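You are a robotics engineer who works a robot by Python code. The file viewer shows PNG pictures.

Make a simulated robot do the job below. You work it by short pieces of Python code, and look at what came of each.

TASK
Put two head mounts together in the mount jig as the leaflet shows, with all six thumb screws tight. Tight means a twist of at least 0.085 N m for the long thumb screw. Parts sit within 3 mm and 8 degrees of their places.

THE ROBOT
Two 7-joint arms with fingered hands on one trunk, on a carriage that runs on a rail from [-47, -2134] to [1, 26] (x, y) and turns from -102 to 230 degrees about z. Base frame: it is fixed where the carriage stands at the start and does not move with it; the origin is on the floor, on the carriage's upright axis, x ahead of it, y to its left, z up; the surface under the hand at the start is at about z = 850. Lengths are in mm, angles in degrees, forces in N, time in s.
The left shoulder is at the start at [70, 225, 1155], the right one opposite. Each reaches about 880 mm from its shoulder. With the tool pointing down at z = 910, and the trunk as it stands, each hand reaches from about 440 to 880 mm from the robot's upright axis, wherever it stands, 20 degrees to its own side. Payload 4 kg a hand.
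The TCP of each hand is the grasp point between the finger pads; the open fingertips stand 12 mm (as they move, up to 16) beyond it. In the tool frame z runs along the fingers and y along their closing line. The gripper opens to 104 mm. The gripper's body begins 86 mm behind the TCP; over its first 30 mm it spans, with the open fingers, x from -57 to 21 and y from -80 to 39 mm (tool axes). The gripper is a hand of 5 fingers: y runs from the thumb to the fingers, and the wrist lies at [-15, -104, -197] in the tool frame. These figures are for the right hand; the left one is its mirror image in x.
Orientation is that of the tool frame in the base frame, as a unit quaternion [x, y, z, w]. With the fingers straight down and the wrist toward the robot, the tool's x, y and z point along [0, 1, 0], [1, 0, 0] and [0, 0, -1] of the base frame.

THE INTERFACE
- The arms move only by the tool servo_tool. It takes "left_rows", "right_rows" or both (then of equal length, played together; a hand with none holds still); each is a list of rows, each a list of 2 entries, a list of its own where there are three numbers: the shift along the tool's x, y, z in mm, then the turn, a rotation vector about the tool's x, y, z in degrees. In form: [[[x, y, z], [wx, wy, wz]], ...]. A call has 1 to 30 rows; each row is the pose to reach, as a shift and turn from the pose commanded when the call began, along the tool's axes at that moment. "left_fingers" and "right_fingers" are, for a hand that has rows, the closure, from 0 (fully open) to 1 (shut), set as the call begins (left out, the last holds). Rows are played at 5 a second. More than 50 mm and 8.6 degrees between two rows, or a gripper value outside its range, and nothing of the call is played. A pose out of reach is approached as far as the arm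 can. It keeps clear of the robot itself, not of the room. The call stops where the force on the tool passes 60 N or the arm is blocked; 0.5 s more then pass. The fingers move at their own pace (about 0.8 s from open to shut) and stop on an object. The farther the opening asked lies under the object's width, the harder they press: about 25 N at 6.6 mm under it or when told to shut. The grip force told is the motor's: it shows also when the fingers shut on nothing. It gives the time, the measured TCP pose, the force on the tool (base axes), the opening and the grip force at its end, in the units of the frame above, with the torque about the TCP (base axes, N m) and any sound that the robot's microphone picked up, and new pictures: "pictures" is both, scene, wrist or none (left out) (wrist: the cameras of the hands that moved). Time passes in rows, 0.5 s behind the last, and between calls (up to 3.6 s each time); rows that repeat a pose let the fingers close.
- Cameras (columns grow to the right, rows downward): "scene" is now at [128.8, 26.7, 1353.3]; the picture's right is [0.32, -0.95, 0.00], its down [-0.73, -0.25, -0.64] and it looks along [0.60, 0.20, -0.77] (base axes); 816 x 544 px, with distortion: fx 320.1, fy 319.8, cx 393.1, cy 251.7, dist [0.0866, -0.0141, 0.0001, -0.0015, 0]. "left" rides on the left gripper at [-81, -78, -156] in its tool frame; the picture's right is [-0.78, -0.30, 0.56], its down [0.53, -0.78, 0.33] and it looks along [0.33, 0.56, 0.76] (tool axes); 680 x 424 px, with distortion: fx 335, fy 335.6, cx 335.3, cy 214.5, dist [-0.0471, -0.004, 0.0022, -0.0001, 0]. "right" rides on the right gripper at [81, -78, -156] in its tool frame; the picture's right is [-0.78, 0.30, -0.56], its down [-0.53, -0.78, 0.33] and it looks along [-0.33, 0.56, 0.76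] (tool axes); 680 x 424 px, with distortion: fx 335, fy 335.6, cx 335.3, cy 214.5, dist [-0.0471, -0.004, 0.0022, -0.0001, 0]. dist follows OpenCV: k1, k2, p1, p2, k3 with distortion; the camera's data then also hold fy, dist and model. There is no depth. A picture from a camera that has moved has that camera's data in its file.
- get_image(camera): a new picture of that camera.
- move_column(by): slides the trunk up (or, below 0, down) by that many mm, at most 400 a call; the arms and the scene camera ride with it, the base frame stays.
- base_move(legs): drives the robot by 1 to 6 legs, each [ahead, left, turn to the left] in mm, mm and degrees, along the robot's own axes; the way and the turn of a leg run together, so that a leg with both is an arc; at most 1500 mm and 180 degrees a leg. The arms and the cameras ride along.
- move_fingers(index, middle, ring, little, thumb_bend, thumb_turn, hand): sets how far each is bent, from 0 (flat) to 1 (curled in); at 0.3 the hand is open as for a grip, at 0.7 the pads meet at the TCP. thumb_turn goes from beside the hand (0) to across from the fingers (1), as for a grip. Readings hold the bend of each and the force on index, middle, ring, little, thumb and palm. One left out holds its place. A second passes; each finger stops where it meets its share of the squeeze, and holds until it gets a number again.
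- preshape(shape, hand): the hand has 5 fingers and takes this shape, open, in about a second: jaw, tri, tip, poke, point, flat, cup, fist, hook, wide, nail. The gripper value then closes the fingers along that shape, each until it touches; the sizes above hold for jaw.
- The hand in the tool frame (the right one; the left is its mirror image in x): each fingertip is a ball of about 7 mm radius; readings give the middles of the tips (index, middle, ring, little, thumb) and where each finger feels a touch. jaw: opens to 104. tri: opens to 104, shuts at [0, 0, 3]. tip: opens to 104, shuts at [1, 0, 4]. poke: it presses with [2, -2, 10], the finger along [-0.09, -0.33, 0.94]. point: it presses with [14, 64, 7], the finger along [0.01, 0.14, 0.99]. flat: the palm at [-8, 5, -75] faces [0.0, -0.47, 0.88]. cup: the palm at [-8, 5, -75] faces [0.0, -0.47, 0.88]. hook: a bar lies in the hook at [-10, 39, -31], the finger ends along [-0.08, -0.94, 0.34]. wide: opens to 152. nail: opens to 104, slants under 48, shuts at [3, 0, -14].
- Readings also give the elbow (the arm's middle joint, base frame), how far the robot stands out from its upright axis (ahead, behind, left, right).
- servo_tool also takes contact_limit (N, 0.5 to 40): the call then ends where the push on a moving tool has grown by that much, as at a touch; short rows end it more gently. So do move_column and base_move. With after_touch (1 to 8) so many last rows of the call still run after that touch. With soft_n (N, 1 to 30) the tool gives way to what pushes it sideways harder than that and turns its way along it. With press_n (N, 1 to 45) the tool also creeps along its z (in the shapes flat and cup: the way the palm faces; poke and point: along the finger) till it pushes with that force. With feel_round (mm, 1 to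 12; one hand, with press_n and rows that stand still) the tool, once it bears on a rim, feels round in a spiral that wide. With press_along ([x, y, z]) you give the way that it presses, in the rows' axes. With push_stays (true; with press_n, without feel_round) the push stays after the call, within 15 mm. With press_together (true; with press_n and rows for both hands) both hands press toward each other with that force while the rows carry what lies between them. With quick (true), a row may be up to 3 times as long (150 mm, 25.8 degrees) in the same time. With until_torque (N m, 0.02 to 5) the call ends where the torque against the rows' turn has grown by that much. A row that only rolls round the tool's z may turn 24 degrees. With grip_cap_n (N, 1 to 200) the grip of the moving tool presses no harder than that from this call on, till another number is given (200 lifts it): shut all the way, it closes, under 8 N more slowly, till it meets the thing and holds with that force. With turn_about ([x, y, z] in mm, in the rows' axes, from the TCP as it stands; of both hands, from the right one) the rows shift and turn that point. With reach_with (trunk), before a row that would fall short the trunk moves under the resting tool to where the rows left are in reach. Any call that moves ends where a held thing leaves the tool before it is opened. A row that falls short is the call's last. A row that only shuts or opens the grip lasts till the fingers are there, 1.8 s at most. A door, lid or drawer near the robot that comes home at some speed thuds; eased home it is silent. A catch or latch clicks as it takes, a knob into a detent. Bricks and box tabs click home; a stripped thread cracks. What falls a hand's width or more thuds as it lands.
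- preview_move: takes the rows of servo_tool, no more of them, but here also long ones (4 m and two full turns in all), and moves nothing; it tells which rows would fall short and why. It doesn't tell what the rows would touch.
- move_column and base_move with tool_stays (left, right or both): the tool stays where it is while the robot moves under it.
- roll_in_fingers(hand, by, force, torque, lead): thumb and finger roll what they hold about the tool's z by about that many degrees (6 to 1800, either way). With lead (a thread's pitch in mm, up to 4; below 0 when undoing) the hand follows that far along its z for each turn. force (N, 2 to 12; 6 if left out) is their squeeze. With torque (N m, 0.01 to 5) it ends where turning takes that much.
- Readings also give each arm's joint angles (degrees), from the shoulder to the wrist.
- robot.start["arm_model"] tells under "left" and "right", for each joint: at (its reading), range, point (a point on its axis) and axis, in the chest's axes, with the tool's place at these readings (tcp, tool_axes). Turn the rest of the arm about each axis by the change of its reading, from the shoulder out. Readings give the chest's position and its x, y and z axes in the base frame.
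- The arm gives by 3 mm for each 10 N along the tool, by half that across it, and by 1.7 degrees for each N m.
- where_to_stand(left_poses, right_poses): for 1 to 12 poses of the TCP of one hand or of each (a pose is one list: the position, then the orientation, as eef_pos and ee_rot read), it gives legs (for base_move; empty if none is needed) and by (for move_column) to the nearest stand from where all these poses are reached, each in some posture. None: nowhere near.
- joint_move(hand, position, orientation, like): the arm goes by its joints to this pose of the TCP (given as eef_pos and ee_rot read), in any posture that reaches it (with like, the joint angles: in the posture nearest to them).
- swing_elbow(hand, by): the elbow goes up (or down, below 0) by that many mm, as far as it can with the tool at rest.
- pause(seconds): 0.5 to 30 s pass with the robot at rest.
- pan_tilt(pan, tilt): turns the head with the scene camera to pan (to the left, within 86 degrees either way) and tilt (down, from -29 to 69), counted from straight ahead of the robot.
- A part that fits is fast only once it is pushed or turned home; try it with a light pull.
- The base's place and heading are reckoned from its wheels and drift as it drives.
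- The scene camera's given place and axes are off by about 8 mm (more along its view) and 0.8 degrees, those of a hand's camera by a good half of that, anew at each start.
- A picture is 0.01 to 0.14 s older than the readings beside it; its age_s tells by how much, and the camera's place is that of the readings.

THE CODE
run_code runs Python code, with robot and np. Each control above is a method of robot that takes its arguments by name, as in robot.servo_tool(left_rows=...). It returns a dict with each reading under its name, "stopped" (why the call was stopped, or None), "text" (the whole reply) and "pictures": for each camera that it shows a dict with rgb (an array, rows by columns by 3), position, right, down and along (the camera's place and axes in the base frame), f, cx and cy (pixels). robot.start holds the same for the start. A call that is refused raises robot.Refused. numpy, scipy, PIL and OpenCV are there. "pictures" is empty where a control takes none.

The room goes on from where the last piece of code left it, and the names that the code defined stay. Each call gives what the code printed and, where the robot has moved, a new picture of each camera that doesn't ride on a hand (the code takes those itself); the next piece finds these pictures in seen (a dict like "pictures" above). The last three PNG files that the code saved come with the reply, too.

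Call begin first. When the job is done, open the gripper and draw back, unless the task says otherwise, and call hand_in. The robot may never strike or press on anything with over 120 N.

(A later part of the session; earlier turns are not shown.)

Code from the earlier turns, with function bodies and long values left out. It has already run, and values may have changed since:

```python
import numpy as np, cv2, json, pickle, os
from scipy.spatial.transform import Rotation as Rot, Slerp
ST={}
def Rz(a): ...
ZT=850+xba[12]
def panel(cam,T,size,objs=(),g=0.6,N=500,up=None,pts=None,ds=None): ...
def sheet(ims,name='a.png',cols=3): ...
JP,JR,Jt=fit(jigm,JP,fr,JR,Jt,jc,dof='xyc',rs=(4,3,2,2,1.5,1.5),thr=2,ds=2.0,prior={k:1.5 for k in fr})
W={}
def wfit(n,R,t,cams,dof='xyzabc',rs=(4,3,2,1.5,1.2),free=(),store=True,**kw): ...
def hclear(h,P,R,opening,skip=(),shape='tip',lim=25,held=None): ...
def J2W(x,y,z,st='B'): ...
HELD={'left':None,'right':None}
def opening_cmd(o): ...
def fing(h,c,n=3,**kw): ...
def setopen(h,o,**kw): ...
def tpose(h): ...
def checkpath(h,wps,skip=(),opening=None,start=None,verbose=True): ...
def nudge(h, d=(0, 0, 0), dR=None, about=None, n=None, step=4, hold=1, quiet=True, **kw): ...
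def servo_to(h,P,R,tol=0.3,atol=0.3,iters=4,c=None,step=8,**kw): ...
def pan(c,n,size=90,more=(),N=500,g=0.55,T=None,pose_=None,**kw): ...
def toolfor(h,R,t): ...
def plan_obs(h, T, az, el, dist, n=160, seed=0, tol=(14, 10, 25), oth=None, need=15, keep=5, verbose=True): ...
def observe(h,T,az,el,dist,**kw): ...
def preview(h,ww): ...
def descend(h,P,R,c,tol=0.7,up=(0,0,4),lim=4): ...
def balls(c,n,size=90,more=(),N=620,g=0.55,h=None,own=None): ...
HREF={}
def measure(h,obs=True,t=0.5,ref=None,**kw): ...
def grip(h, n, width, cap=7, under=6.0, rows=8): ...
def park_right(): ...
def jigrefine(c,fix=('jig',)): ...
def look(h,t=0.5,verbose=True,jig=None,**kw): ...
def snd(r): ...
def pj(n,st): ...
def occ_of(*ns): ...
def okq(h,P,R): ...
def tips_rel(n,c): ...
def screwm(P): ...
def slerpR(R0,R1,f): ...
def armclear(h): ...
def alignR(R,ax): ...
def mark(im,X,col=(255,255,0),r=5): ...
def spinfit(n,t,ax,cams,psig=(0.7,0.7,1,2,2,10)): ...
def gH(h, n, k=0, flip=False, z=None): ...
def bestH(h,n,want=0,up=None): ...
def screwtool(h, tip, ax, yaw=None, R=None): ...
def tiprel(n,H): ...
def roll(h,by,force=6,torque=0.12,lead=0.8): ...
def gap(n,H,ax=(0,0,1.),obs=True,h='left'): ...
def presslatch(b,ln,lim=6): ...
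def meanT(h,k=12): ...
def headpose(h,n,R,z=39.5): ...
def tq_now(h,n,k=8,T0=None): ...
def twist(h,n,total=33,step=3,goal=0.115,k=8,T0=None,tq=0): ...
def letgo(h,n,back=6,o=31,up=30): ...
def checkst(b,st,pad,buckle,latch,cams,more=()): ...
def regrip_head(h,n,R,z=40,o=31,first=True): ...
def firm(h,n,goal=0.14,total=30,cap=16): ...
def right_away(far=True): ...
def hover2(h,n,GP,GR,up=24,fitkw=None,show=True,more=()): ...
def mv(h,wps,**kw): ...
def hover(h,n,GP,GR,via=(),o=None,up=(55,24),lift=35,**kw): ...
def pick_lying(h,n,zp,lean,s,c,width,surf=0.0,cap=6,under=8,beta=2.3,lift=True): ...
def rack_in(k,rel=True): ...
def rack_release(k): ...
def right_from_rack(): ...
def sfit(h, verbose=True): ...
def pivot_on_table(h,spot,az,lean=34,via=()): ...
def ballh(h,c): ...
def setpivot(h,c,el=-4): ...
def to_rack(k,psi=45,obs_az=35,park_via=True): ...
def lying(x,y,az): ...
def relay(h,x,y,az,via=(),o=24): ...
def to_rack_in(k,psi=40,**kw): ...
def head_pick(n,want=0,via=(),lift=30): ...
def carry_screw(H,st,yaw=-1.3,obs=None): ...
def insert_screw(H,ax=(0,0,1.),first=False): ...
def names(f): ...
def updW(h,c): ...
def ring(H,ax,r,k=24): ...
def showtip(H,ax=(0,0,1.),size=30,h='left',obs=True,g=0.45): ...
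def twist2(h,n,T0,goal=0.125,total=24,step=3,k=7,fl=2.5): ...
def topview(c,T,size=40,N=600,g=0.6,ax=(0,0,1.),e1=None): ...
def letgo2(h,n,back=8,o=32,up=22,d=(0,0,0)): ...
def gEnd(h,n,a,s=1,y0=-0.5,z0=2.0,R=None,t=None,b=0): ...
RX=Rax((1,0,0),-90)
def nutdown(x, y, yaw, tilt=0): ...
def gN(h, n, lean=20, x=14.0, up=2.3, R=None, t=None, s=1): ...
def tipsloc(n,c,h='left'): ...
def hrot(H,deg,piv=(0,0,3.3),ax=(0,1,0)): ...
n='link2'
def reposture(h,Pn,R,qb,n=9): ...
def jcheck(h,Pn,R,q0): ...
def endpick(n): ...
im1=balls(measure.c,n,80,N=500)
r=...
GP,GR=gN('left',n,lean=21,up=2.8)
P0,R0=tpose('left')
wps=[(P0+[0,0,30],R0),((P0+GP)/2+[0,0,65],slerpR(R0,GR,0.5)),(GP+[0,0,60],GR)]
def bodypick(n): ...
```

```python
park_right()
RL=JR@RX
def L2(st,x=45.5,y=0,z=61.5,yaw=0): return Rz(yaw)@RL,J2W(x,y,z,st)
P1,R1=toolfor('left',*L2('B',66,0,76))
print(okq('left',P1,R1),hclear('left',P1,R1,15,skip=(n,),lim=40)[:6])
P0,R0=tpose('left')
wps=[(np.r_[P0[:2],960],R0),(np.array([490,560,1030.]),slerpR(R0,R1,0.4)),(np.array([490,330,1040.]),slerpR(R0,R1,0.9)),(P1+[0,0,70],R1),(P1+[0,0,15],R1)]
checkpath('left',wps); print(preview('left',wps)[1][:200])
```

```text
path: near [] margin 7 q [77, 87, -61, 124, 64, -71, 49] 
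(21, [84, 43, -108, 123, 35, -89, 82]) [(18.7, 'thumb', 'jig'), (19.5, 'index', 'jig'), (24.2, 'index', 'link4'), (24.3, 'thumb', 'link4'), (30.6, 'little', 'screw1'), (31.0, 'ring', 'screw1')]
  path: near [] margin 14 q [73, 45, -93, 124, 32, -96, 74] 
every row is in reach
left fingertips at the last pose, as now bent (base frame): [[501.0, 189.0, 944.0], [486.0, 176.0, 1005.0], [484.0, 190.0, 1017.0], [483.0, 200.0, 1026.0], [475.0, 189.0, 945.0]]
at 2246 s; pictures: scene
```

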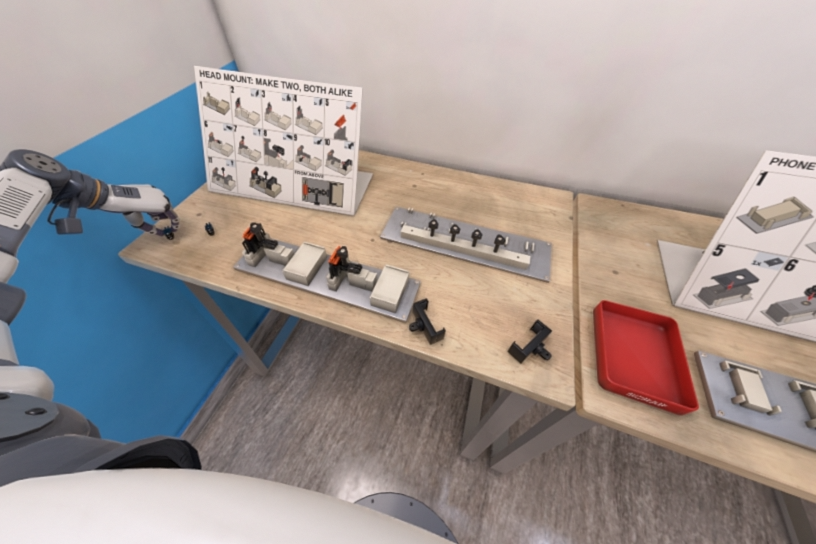

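```python
mv('left',wps,step=28,astep=7); print(ST['left_joint angles'],ST['left_finger forces'])
measure('left',obs=False,verbose=True,psig=(1.0,0.3,1.0,1,5,1)); c1=measure.c; print(c1['nloc'])
P1,R1=toolfor('left',*L2('B',66,0,69))
servo_to('left',P1,R1,tol=0.8,atol=0.7,iters=2,c=c1)
measure('left',obs=False,verbose=True,psig=(1.0,0.3,1.0,1,5,1)); c2=measure.c
wfit('link4',*W['link4'],[c1,c2],psig=(1,1,0.3,0.5,0.7,2),rs=(2.5,1.5,1.2,1))
pj('link4','B'); pj(n,'B')
sheet([pan(c,n,90,more=('link4','jig'),N=620,T=J2W(55,0,62,'B')) for c in (c1,c2)]+[panel(c,J2W(55,0,62,'B'),60,g=0.45,N=620) for c in (c1,c2)],'a.png',2)
```

```text
path: near [] margin 14 q [73, 45, -93, 124, 32, -96, 74] 
[58.8, 43.3, -76.8, 124.7, 25.4, -101.3, 64.4] [7.1, 0.0, 0.1, 0.0, 7.3, 0.0]
hfit link2 good 0.14 pinch in part [13.43 -3.41  0.09] change rot [-0.  -0.3 -0.3] pos [-0.06  0.08 -0.42] sd [0.31 0.25 0.55 0.95 1.16 0.75] {}
318
   servo 800 n 318 err [  3.35   2.86 -20.85] 0.29
   servo 801 n 250 err [-0.9  -1.28 -0.61] 0.53
   servo end 802 [-1.04 -0.48  0.05] 0.28
hfit link2 good 0.13 pinch in part [13.93 -3.2   0.13] change rot [ 0.1  1.2 -0.1] pos [ 0.47  0.05 -0.46] sd [0.32 0.25 0.53 0.92 1.29 0.77] {}
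link4 fit n=480 good=0.00 rms=0.28 t=[490.26 252.24 912.07] eul=[  0.   -0.1 -89.7] sd=[0.95 0.98 0.3  0.5  0.7  1.93]
   link4 in jig [18.24 -0.44 61.52] [ 0.  -0.1  1.6]
   link2 in jig [64.98  1.02 69.58] [-90.4   1.4   1.2]
at 2258 s; pictures: scene, a.png
```

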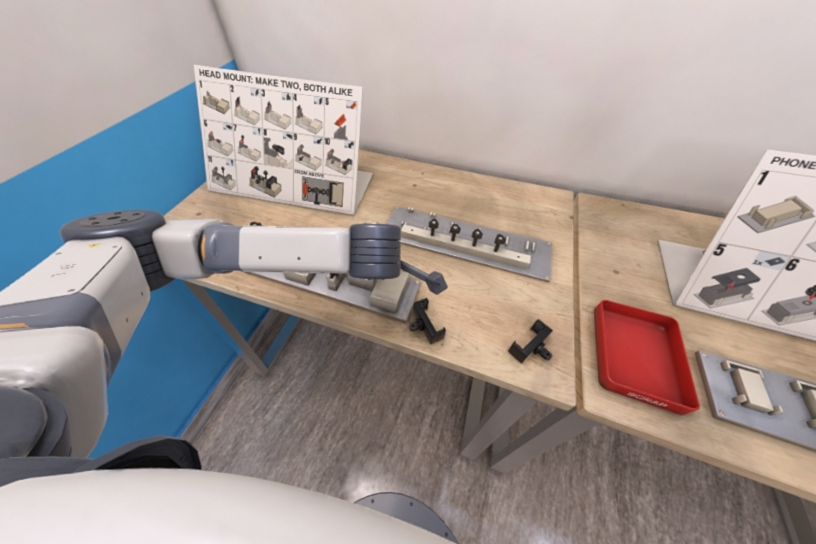

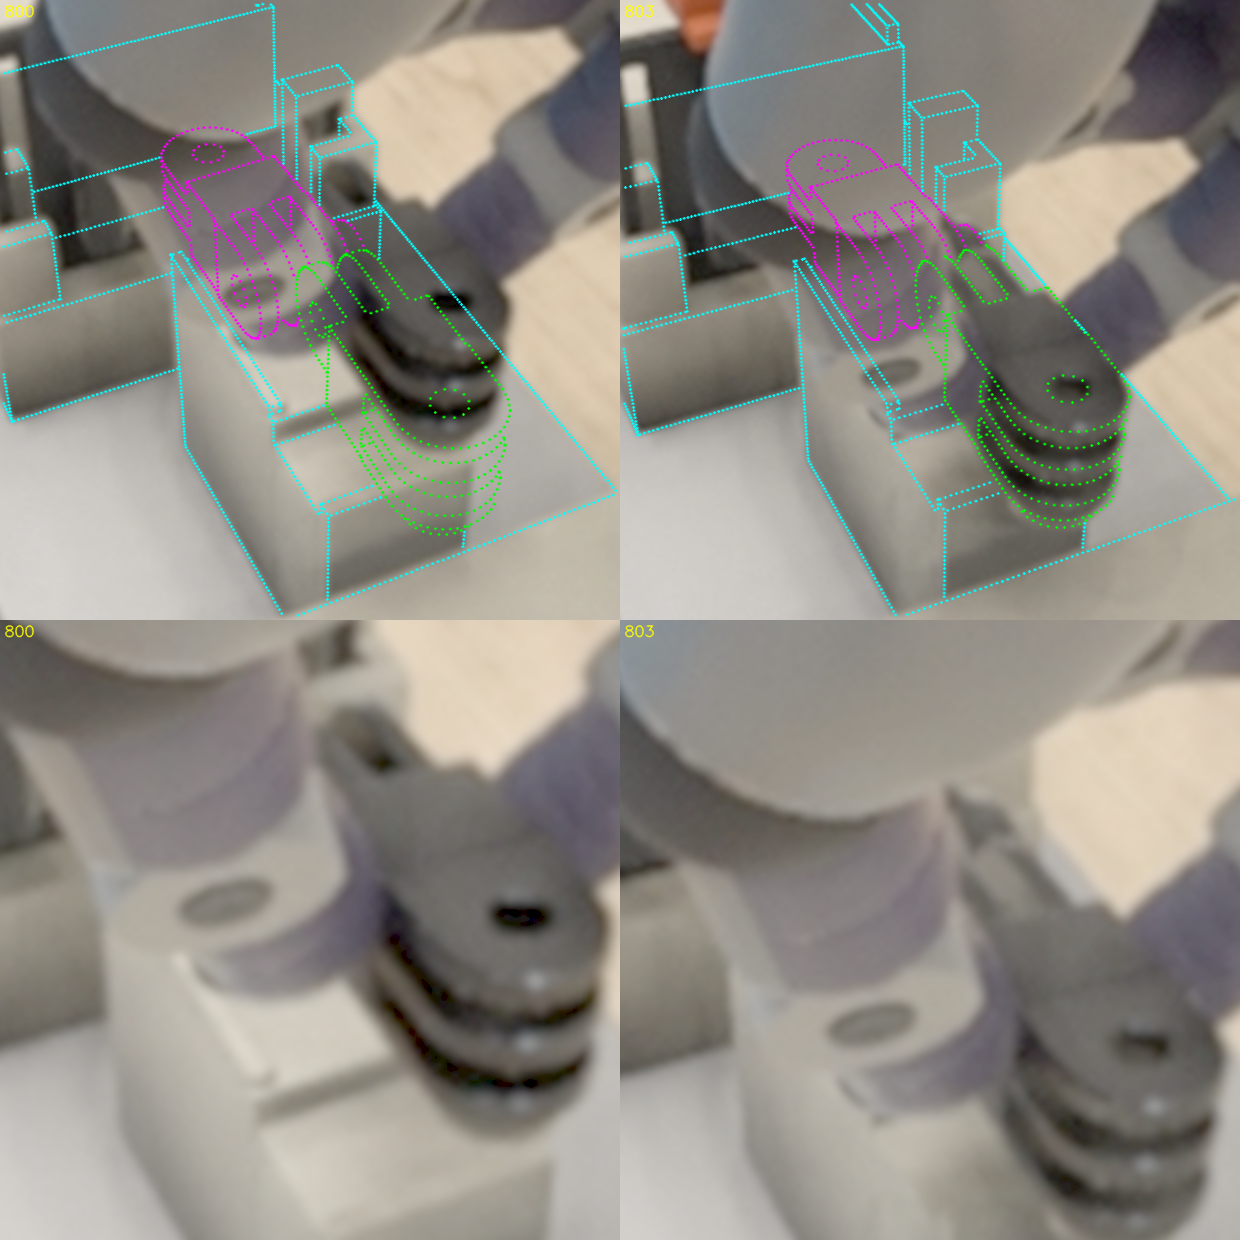

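```python
HREF['left']=HELD['left']
nudge('left',(0,0,14),step=7)
nudge('left',JR@np.array([0,42,0]),step=10)
c1=look('left',jig=True)
nudge('left',JR@np.array([30,-8,-8]),step=10)
c2=look('left',jig=True)
wfit('link4',*W['link4'],[c1,c2],psig=(1,1,0.2,0.5,0.7,2),rs=(2.5,1.5,1.2,1))
pj('link4','B')
sheet([pan(c,'link4',60,more=('jig',),N=620,T=J2W(42,0,62,'B')) for c in (c1,c2)]+[panel(c,J2W(42,0,62,'B'),60,g=0.45,N=620) for c in (c1,c2)],'a.png',2)
```

```text
loc 804 left n 297 d [-0.84  0.73  0.56 -0.02 -0.03  0.1 ] sd 0.18 tcp [533.83 189.97 939.17]
loc 805 left n 219 d [-0.    1.04  0.52 -0.08 -0.03 -0.03] sd 0.16 tcp [521.67 158.36 930.95]
link4 fit n=472 good=0.10 rms=0.17 t=[490.52 252.57 912.09] eul=[ -0.   -0.1 -88.6] sd=[0.39 0.42 0.19 0.48 0.64 0.73]
   link4 in jig [17.91 -0.18 61.54] [-0.  -0.1  2.6]
at 2262 s; pictures: scene, a.png
```

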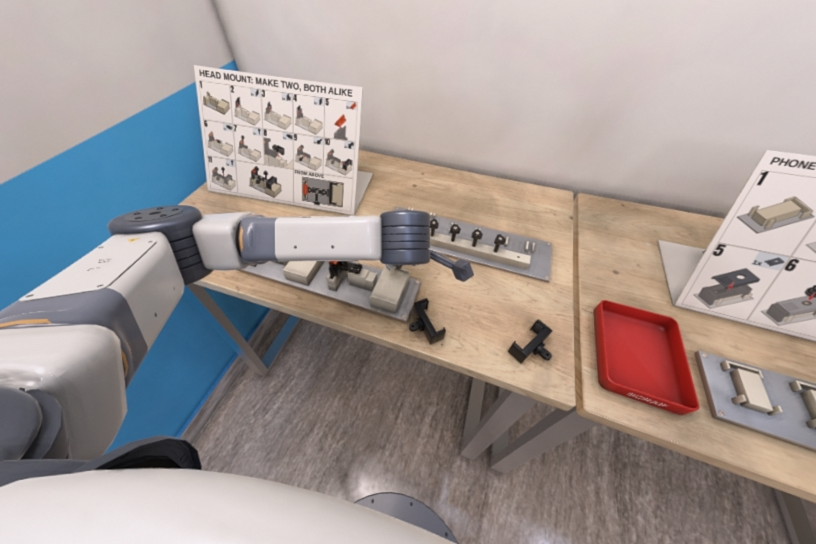

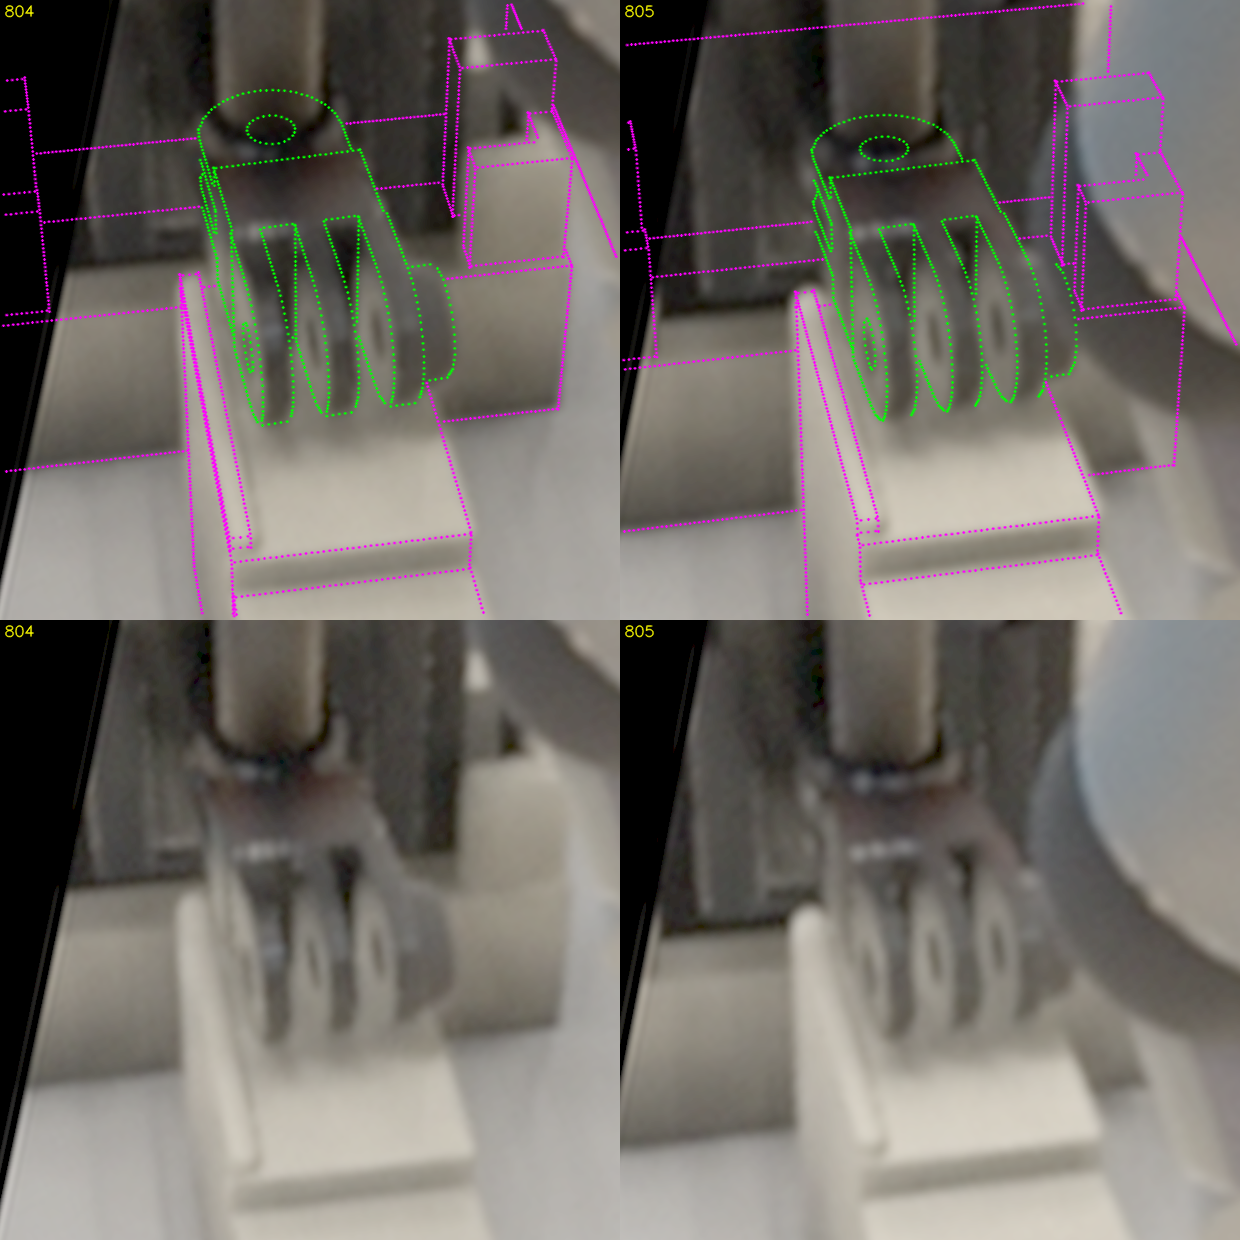

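```python
def inlink(m,x=0,y=0,z=0):
    R,t=W[m]; return R@RX,t+R@np.array([27.69+x,y,z])
def relink(n,m,F=True):
    R,t=W[m]; R2,t2=W[n]
    d=R.T@(t2-t)-[27.69,0,0]; e=Rot.from_matrix((R.T@R2)@RX.T).as_rotvec()*57.3
    print('   rel link',d.round(2),'rot',e.round(1),'F',(R.T@np.array(ST['left_mean force'])).round(1)); return d,e
def link_to(n,m,x,y,z,tol=(0.8,0.3,0.7),iters=4,step=3,**kw):
    for i in range(iters+1):
        c=look('left',verbose=False,jig=True); updW('left',c); measure.c=c; measure.co=None
        d,e=relink(n,m)
        err=np.array([x,y,z])-d
        if (np.all(np.abs(err)<tol) and np.linalg.norm(e)<1.0) or i==iters: return None
        R,t=inlink(m,x,y,z)
        r=nudge('left',t-W[n][1],R@W[n][0].T if np.linalg.norm(e)>0.6 else None,about=W[n][1],step=step,**kw)
        if r['stopped']: return r
nudge('left',(0,0,8),step=8)
P1,R1=toolfor('left',*inlink('link4',22,0,10))
mv('left',[(P1,R1)],step=8,need=2)
measure('left',obs=False,verbose=True,psig=(1.0,0.3,1.0,1,3,1)); HREF['left']=HELD['left']
link_to(n,'link4',17,0,3.3,contact_limit=2)
c=measure.c
sheet([pan(c,n,60,more=('link4',),N=620,T=J2W(60,0,64,'B')),panel(c,J2W(60,0,64,'B'),60,g=0.45,N=620)],'a.png',2)
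```

```text
path: near [(9.2, 'held', 'link4'), (9.5, 'held', 'jig')] margin 16 q [61, 44, -82, 122, 26, -98, 70] 
hfit link2 good 0.13 pinch in part [13.95 -3.31  0.14] change rot [ 0.2 -0.3 -0.2] pos [-0.02 -0.01  0.12] sd [0.32 0.25 0.55 0.91 1.31 0.77] {}
   rel link [21.79  0.61  9.84] rot [-0.4 -0.4  0. ] F [-0.   0.2  0.3]
   rel link [17.52  0.67  3.14] rot [-0.4 -0.3  0. ] F [-0.2  0.3  0. ]
   rel link [17.74 -0.3   4.12] rot [-0.4 -0.4  0. ] F [-0.4 -0.2  0.4]
   rel link [16.43  0.36  3.11] rot [-0.4 -0.4  0. ] F [0.2 0.1 0.2]
   rel link [16.73 -0.68  3.08] rot [-0.4 -0.4  0. ] F [-0.3 -0.2 -0.3]
at 2271 s; pictures: scene, a.png
```

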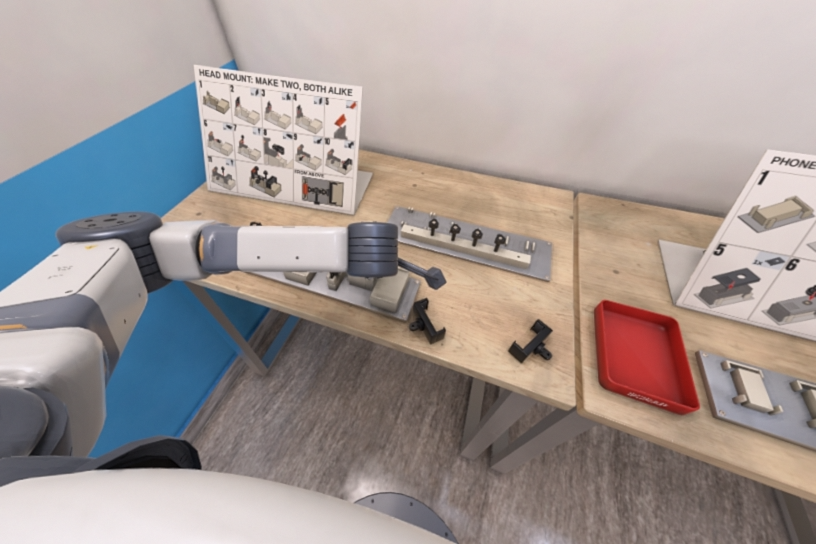

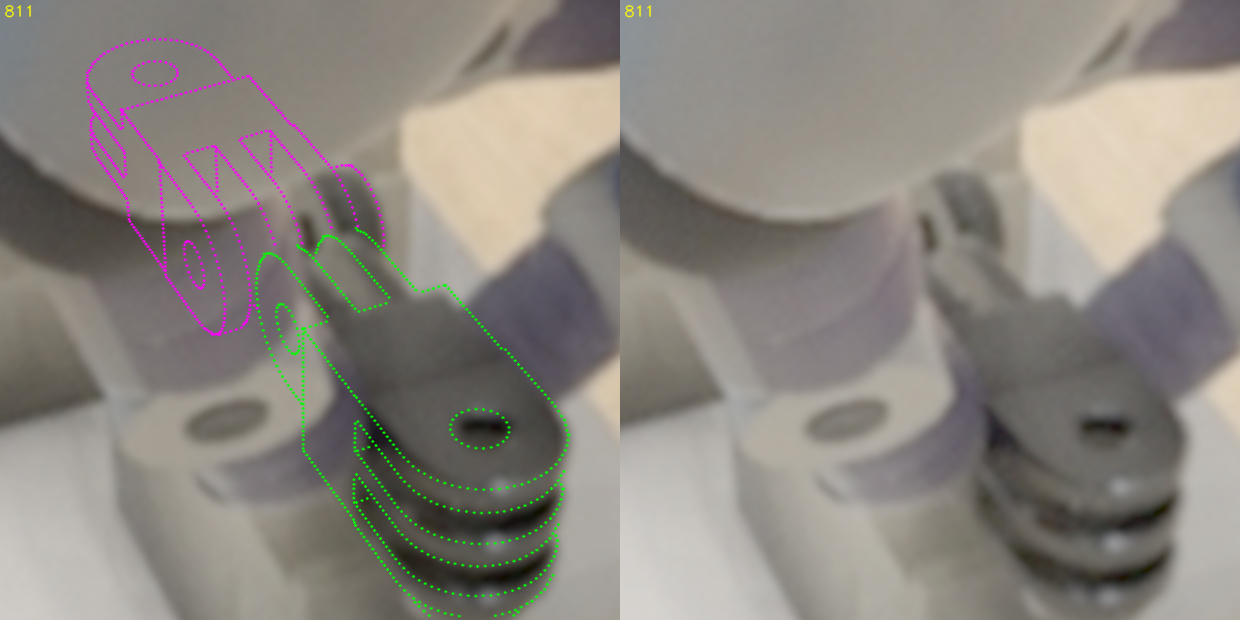

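```python
R4=W['link4'][0]
r=nudge('left',R4@np.array([-1.0,0.6,0]),n=2)
c=look('left',verbose=False,jig=True); updW('left',c); relink(n,'link4')
r=nudge('left',R4@np.array([-6,0,0]),step=0.7,contact_limit=1.5,hold=0); snd(r)
c=look('left',verbose=False,jig=True); updW('left',c); relink(n,'link4')
sheet([pan(c,n,60,more=('link4',),N=620,T=J2W(56,0,64,'B')),panel(c,J2W(56,0,64,'B'),60,g=0.45,N=620)],'a.png',2)
```

```text
rel link [16.47  0.34  4.31] rot [-0.4 -0.4  0. ] F [-0.2 -0.1  0.2]
   rel link [9.03 0.11 4.04] rot [-0.4 -0.4  0. ] F [0.4 0.  0.1]
at 2274 s; pictures: scene, a.png
```

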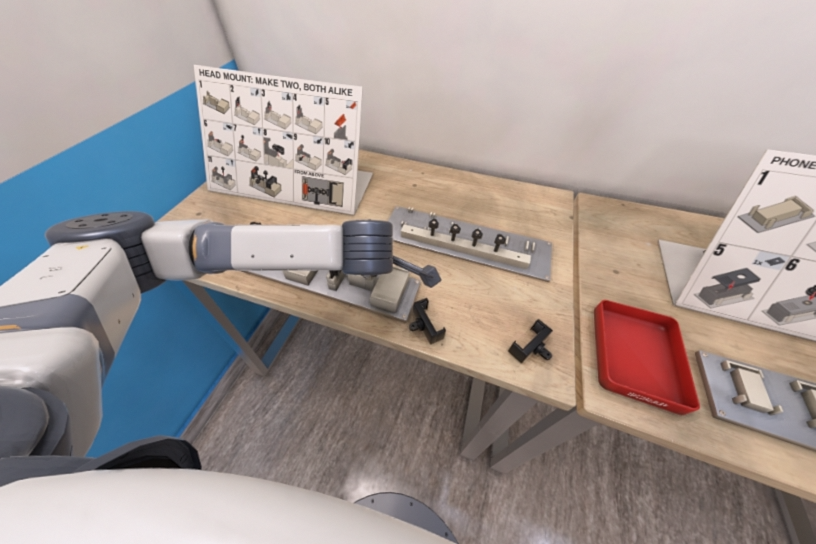

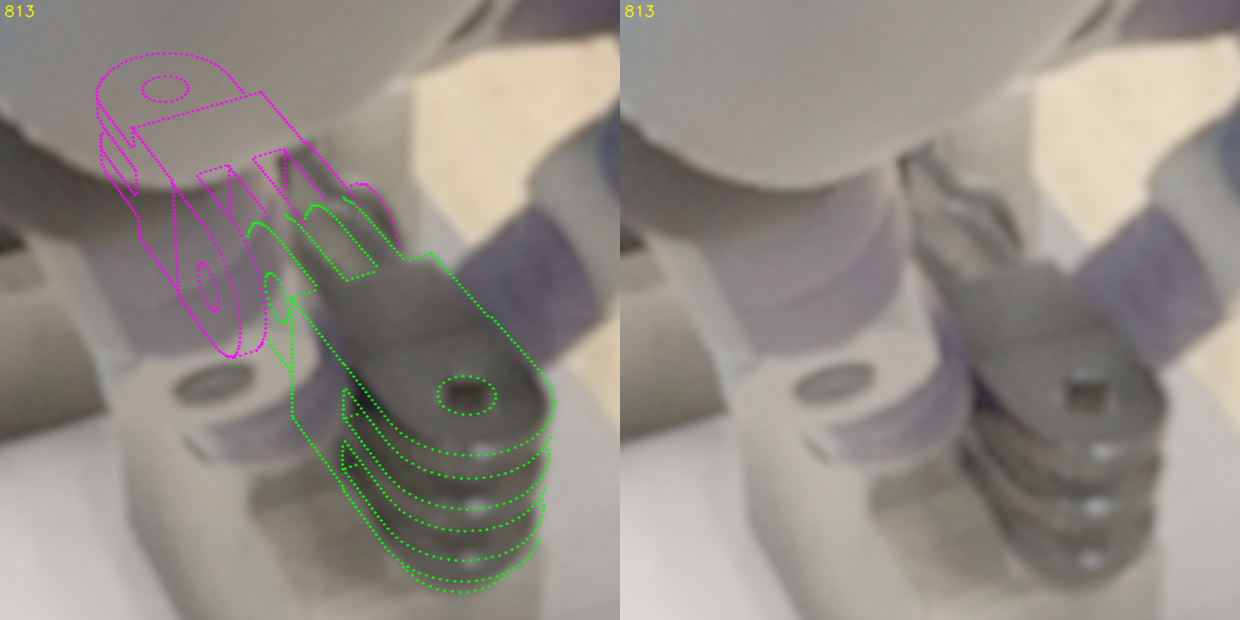

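```python
r=nudge('left',R4@np.array([-8,0,-1]),step=0.8,contact_limit=2,hold=0); snd(r)
c=look('left',verbose=False,jig=True); updW('left',c); d,e=relink(n,'link4')
if not r['stopped']:
    r=nudge('left',R4@np.array([0.3-d[0],-d[1]*0.7,-d[2]-0.5]),step=0.6,contact_limit=1.5,hold=0); snd(r)
measure('left',obs=False,verbose=True,psig=(1.0,0.3,1.0,1,3,1)); c=measure.c; relink(n,'link4')
sheet([pan(c,n,60,more=('link4',),N=620,T=J2W(56,0,62,'B')),panel(c,J2W(56,0,62,'B'),60,g=0.45,N=620)],'a.png',2)
```

```text
rel link [2.22 0.29 2.98] rot [-0.4 -0.4  0. ] F [ 0.  -0.   0.1]
t=2279.5 stop=stopped in row 7 (left hand): the force on the tool changed by as much as was asked | left p=[492.6, 209.2, 918.6] F=[0.6, 0.2, 0.7] T=[-0.02, -0.03, 0.02] open=13.2 grip=9.4 ff=[7.5, 0.0, 0.0, 0.1, 7.3, 0.0]
hfit link2 good 0.07 pinch in part [13.73 -3.23  0.09] change rot [-0.  -0.2 -0.1] pos [-0.19  0.05 -0.15] sd [0.35 0.26 0.71 0.94 2.09 0.91] {}
   rel link [1.16 0.33 0.97] rot [-0.3 -0.5  0.1] F [-0.3  0.1  1.2]
at 2280 s; pictures: scene, a.png
```

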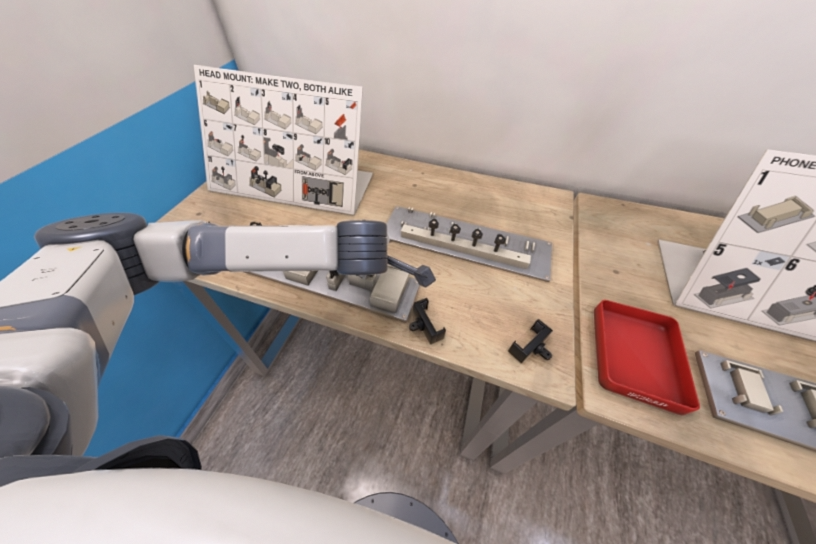

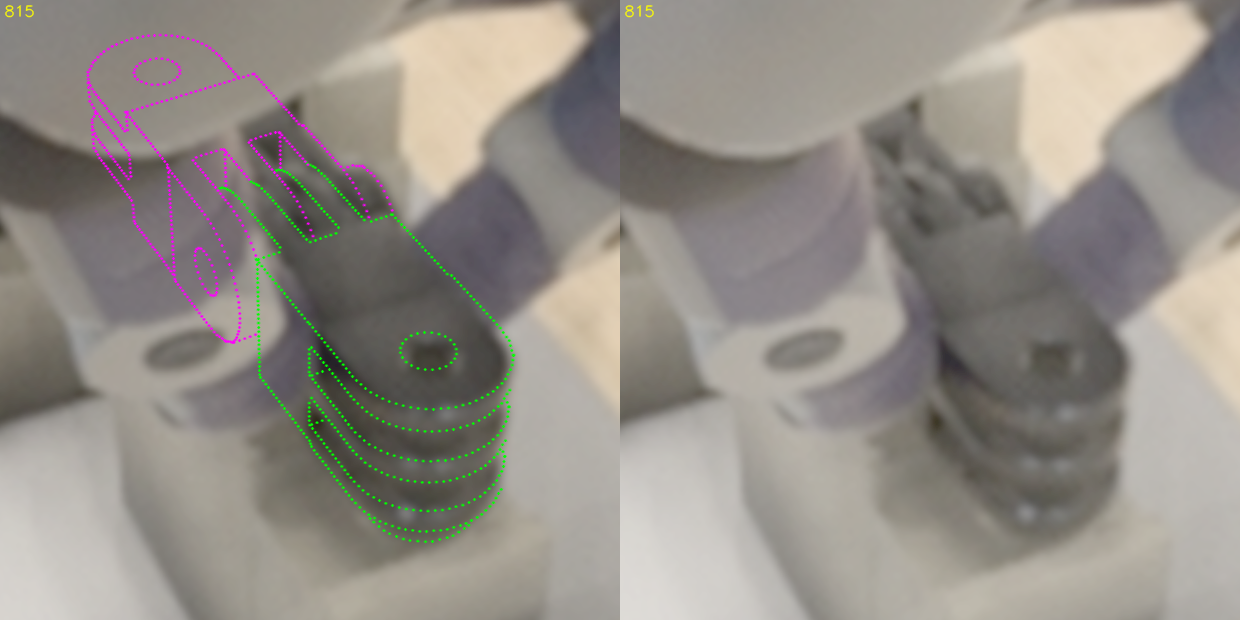

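```python
T=J2W(47,0,61.5,'B')
for az,el,dist in ((180,6,230),(190,10,230),(180,3,280)):
    print(az,el,dist)
    o=plan_obs('right',T,az,el,dist,tol=(8,6,40),n=400,now=False)
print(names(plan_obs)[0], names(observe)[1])
```

```text
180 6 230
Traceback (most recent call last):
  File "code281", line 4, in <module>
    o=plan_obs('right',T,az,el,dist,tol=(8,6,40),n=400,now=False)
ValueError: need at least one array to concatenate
at 2280 s; pictures: none, as the robot has not moved
```

```python
for az,el,dist in ((180,6,230),(190,10,230),(180,3,280)):
    print(az,el,dist)
    try: o=plan_obs('right',T,az,el,dist,tol=(8,6,40),n=400)
    except Exception as e: print(repr(e))
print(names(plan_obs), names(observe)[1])
```

```text
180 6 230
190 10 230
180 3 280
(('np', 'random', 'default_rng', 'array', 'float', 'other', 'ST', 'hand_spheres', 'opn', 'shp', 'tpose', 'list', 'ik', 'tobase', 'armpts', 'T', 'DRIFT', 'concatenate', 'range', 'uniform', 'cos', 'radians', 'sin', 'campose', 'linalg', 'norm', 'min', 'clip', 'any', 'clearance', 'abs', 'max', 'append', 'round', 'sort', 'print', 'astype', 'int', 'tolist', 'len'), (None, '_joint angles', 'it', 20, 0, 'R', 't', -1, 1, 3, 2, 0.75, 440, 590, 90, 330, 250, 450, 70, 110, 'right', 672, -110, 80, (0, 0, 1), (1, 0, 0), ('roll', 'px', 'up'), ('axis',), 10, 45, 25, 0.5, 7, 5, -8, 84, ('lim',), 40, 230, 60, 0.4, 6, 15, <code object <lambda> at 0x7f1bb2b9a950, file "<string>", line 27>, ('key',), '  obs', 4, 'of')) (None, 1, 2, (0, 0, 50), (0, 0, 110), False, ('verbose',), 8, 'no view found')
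at 2280 s; pictures: none, as the robot has not moved
```

```python
r=nudge('left',R4@np.array([-0.7,0,0]),n=2,contact_limit=2); snd(r)
c=look('left',verbose=False,jig=True); updW('left',c); relink(n,'link4')
for o in (15,18,24):
    r=fing('left',opening_cmd(o),3); snd(r)
HELD['left']=None
nudge('left',(0,0,25),step=5)
setopen('left',50)
nudge('left',JR@np.array([10,0,15]),step=8)
c1=look('left',jig=True)
c2=observe('left',J2W(55,0,66,'B'),200,65,190,tol=(25,10,20),n=400)
print(c2['position'],c2['nloc'])
W[n]=inlink('link4')
wfit(n,*W[n],[c1,c2],psig=(1,1,0.2,0.5,0.7,2),rs=(2.5,1.5,1.2,1),occ=occ_of('link4'))
wfit('link4',*W['link4'],[c1,c2],psig=(1,1,0.2,0.5,0.7,2),rs=(2.5,1.5,1.2,1),occ=occ_of(n))
pj('link4','B');pj(n,'B');relink(n,'link4')
sheet([pan(c,n,60,more=('link4',),N=620,T=J2W(55,0,62,'B')) for c in (c1,c2)]+[panel(c,J2W(55,0,62,'B'),60,g=0.45,N=620) for c in (c1,c2)],'a.png',2)
```

```text
rel link [1.18 0.33 0.91] rot [-0.3 -0.6  0.2] F [0.1 0.2 0.7]
loc 817 left n 395 d [ 0.   -0.06 -0.46 -0.04 -0.06  0.14] sd 0.13 tcp [490.93 201.32 958.6 ]
  obs 1.28 [557. 297. 900.] [65, 40, -69, 68, 78, -91, -7] 24 ((187, 66, 175), array([541., 197.]), 523) of 183
  obs 1.29 [549. 314. 914.] [55, 51, -57, 87, 69, -82, 15] 33 ((213, 73, 182), array([576., 228.]), 531) of 183
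  path: near [] margin 14 q [73, 41, -84, 68, 87, -84, -7] 
loc 818 left n 394 d [-0.31  1.46 -0.91  0.03  0.08 -0.03] sd 0.08 tcp [557.79 296.29 901.68]
[ 561.436  223.45  1077.416] 394
link2 fit n=347 good=0.18 rms=0.19 t=[491.19 224.2  912.26] eul=[-89.8  -0.3 -88.2] sd=[0.26 0.14 0.16 0.4  0.63 0.67]
link4 fit n=407 good=0.13 rms=0.21 t=[489.63 252.25 912.16] eul=[  0.1  -0.2 -86.9] sd=[0.23 0.29 0.17 0.41 0.64 0.6 ]
   link4 in jig [18.24 -1.06 61.62] [ 0.1 -0.2  4.4]
   link2 in jig [46.25  1.12 61.72] [-89.8  -2.6   2.1]
   rel link [ 0.41  0.02 -0.02] rot [ 0.1 -0.1 -1.4] F [-0.1 -0.3 -0. ]
at 2293 s; pictures: scene, a.png
```

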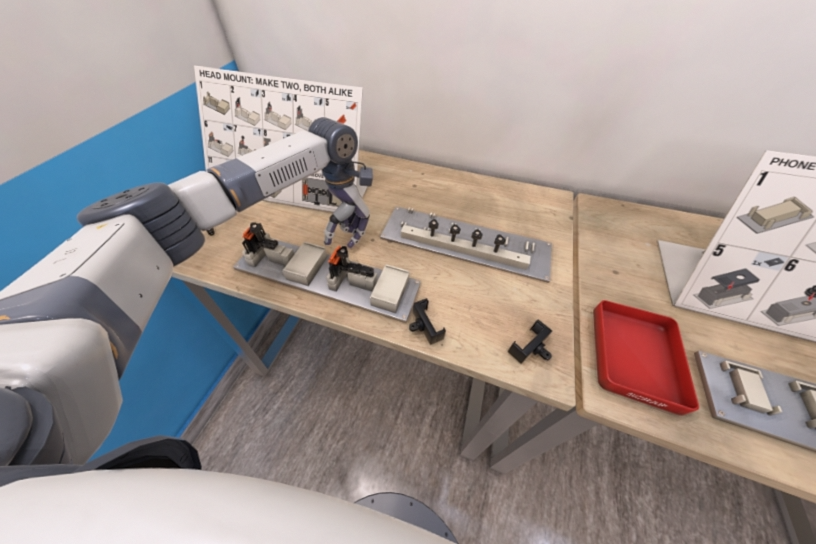

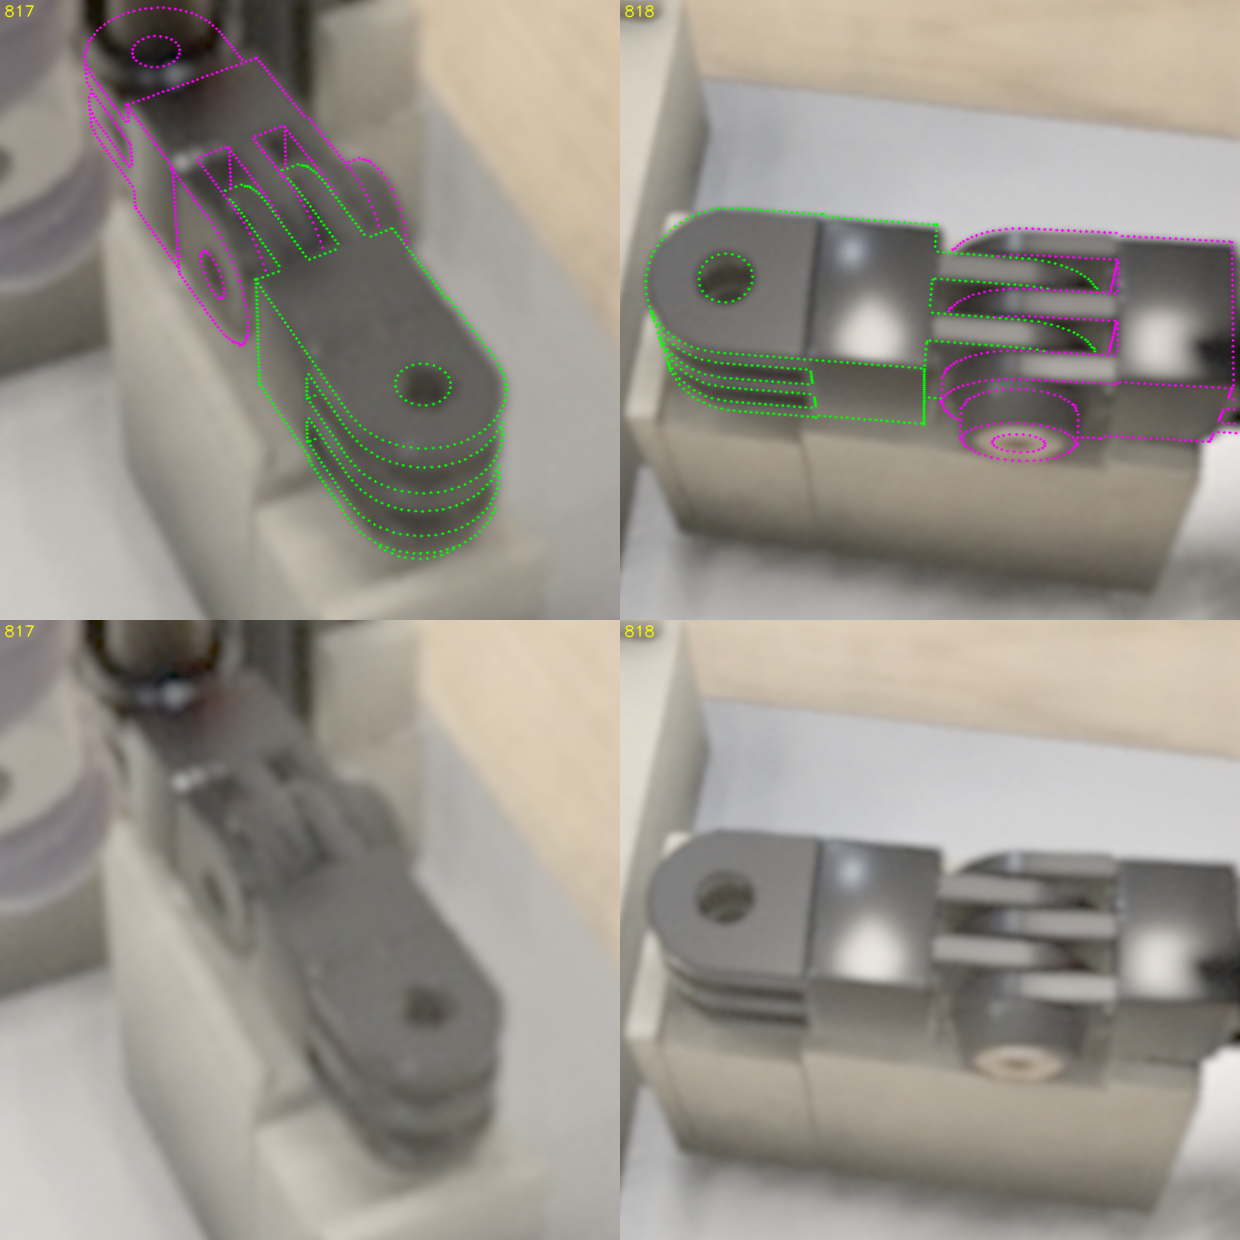

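```python
n='link1'
GP,GR=gN('left',n,lean=21,up=2.8)
print(okq('left',GP,GR),hclear('left',GP,GR,26,skip=(n,),lim=40)[:5])
P0,R0=tpose('left')
wps=[(np.r_[P0[:2],1020],R0),(np.array([520,450,1040.]),slerpR(R0,GR,0.6)),(np.array([525,600,1010.]),GR),(GP+[0,0,60],GR)]
checkpath('left',wps); print(preview('left',wps)[1][:200])
mv('left',wps,step=28,astep=7); print(ST['left_joint angles'])
setopen('left',28)
hover2('left',n,GP,GR,26)
print(W[n])
```

```text
(43, [33, 62, -26, 45, 102, -64, -87]) [(3.9, 'thumb', 'table'), (5.3, 'index', 'table'), (18.6, 'index2', 'table'), (24.8, 'thumb2', 'table')]
  path: near [] margin 21 q [45, 72, -48, 52, 115, -61, -82] 
every row is in reach
left fingertips at the last pose, as now bent (base frame): [[557.0, 619.0, 924.0], [531.0, 642.0, 975.0], [538.0, 655.0, 987.0], [544.0, 663.0, 995.0], [509.0, 663.0, 925.0]]
  path: near [] margin 21 q [45, 72, -48, 52, 115, -61, -82] 
[46.6, 72.8, -50.6, 52.0, 117.0, -60.4, -82.7]
loc 819 left n 760 d [ 0.92  1.47  0.01  0.04 -0.05 -0.02] sd 0.07 tcp [533.84 639.06 926.58]
  path: near [] margin 47 q [40, 69, -43, 49, 114, -60, -85] 
loc 820 left n 658 d [ 1.47  1.53  0.77  0.01 -0.06  0.01] sd 0.07 tcp [532.12 639.75 893.28]
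link1 fit n=437 good=0.32 rms=0.19 t=[540.79 648.98 857.97] eul=[ -89.9  -10.4 -132.8] sd=[0.25 0.15 0.28 0.66 0.67 0.41]
[44.2, 69.7, -49.8, 47.4, 118.4, -59.6, -86.7]
(array([[-0.668, -0.122,  0.734],
       [-0.722, -0.134, -0.679],
       [ 0.181, -0.983,  0.002]]), array([540.788, 648.985, 857.971]))
at 2303 s; pictures: scene, a.png
```

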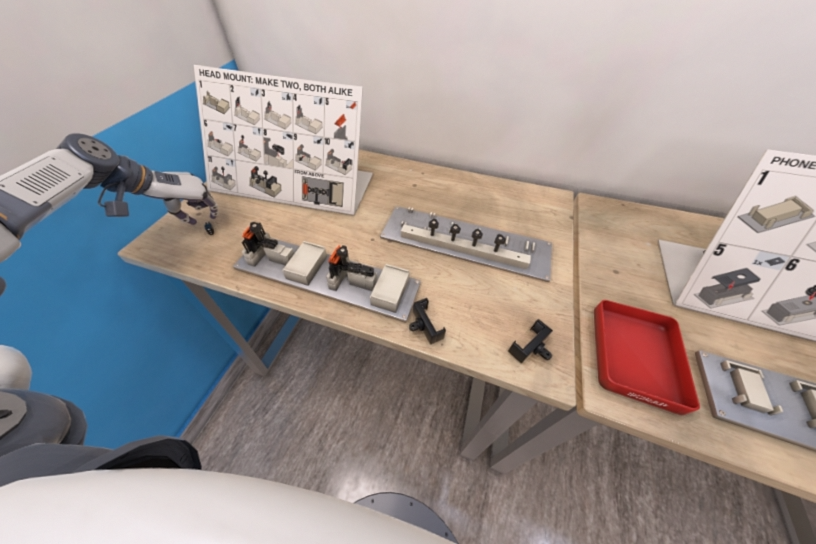

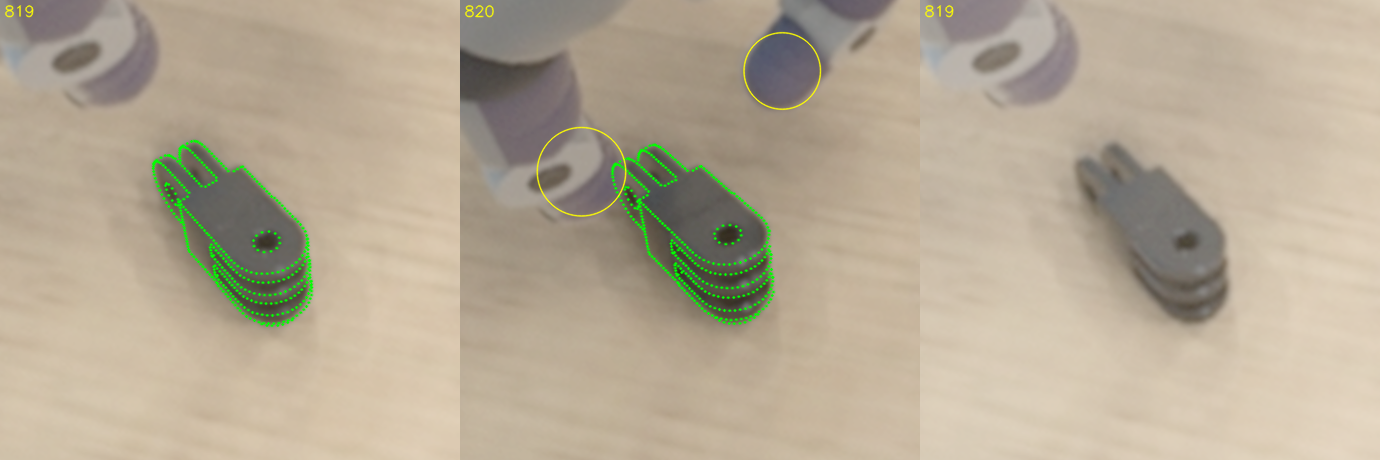

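```python
bodypick(n)
P1,R1=toolfor('left',*L2('A',66,42,84))
P0,R0=tpose('left')
wps=[(np.r_[P0[:2],960],R0),(np.array([540,520,1030.]),slerpR(R0,R1,0.6)),(P1+[0,0,85],R1),(P1,R1)]
mv('left',wps,step=25,astep=7); print(ST['left_joint angles'],ST['left_finger forces'])
c1=look('left',jig=True)
nudge('left',JR@np.array([28,-8,-4]),step=10)
measure('left',obs=False,verbose=True,psig=(1.0,0.3,1.0,1,5,1)); c2=jigrefine(measure.c); HREF['left']=HELD['left']
wfit('link3',*W['link3'],[c1,c2],psig=(1,1,0.2,0.5,0.7,2),rs=(2.5,1.5,1.2,1))
pj('link3','A')
sheet([pan(c,'link3',60,more=('jig',),N=620,T=J2W(42,0,62,'A')) for c in (c1,c2)]+[pan(c2,n,60,g=0.45,N=620)],'b.png',2)
```

```text
servo 822 n 596 err [-0.67 -0.1  -5.03] 0.34
   servo 823 n 574 err [-0.63 -0.2   0.17] 0.34
   tips in part [[13.3, -2.5, 19.0], [13.1, -3.5, -19.9]] heights [np.float64(12.3), np.float64(13.2)] F [0.1, 0.03, 0.08]
t=2310.4 stop=None | left p=[532.4, 639.2, 866.4] F=[0.1, -0.2, -0.1] T=[0.01, 0.01, -0.02] open=15.8 grip=8.7 ff=[6.5, 0.1, 0.0, 0.1, 6.6, 0.0]
   mean F [-0.01, -0.01, 0.13]
   tips [-1.0, 12.9, 3.0] [0.2, -12.7, 2.3] ['left_touch: [[-1.1, 7.8, 2.4], -, -, -, [0.4, -6.3, 3.5]]']
   tips in part [[14.3, -3.1, 13.4], [13.5, -4.2, -12.2]] heights [np.float64(13.1), np.float64(14.0)] F [-0.01, -0.01, 0.13]
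hfit link1 good 0.14 pinch in part [12.57 -1.88  0.03] change rot [-0.1  2.2 -0.1] pos [-0.24  0.5  -1.44] sd [0.32 0.31 0.63 0.97 1.27 0.78] {}
[6.5, 0.0, 0.0, 0.1, 6.5, 0.0]
  path: near [] margin 27 q [42, 68, -54, 113, 33, -71, 40] 
[44.7, 68.6, -57.7, 113.3, 33.9, -69.8, 41.3] [6.5, 0.0, 0.0, 0.1, 6.6, 0.0]
loc 827 left n 503 d [-0.03  0.03  0.18 -0.11  0.01  0.04] sd 0.11 tcp [533.73 388.48 939.72]
hfit link1 good 0.19 pinch in part [12.24 -1.63 -0.06] change rot [ 0.2 -0.4 -0.2] pos [-0.23  0.09 -0.35] sd [0.33 0.24 0.53 0.86 1.13 0.72] {}
link3 fit n=482 good=0.11 rms=0.20 t=[495.58 452.93 912.06] eul=[  0.   -0.1 -90.3] sd=[0.37 0.42 0.2  0.48 0.64 0.7 ]
   link3 in jig [17.39  0.43 61.52] [ 0.  -0.1  1. ]
at 2319 s; pictures: scene, a.png, b.png
```

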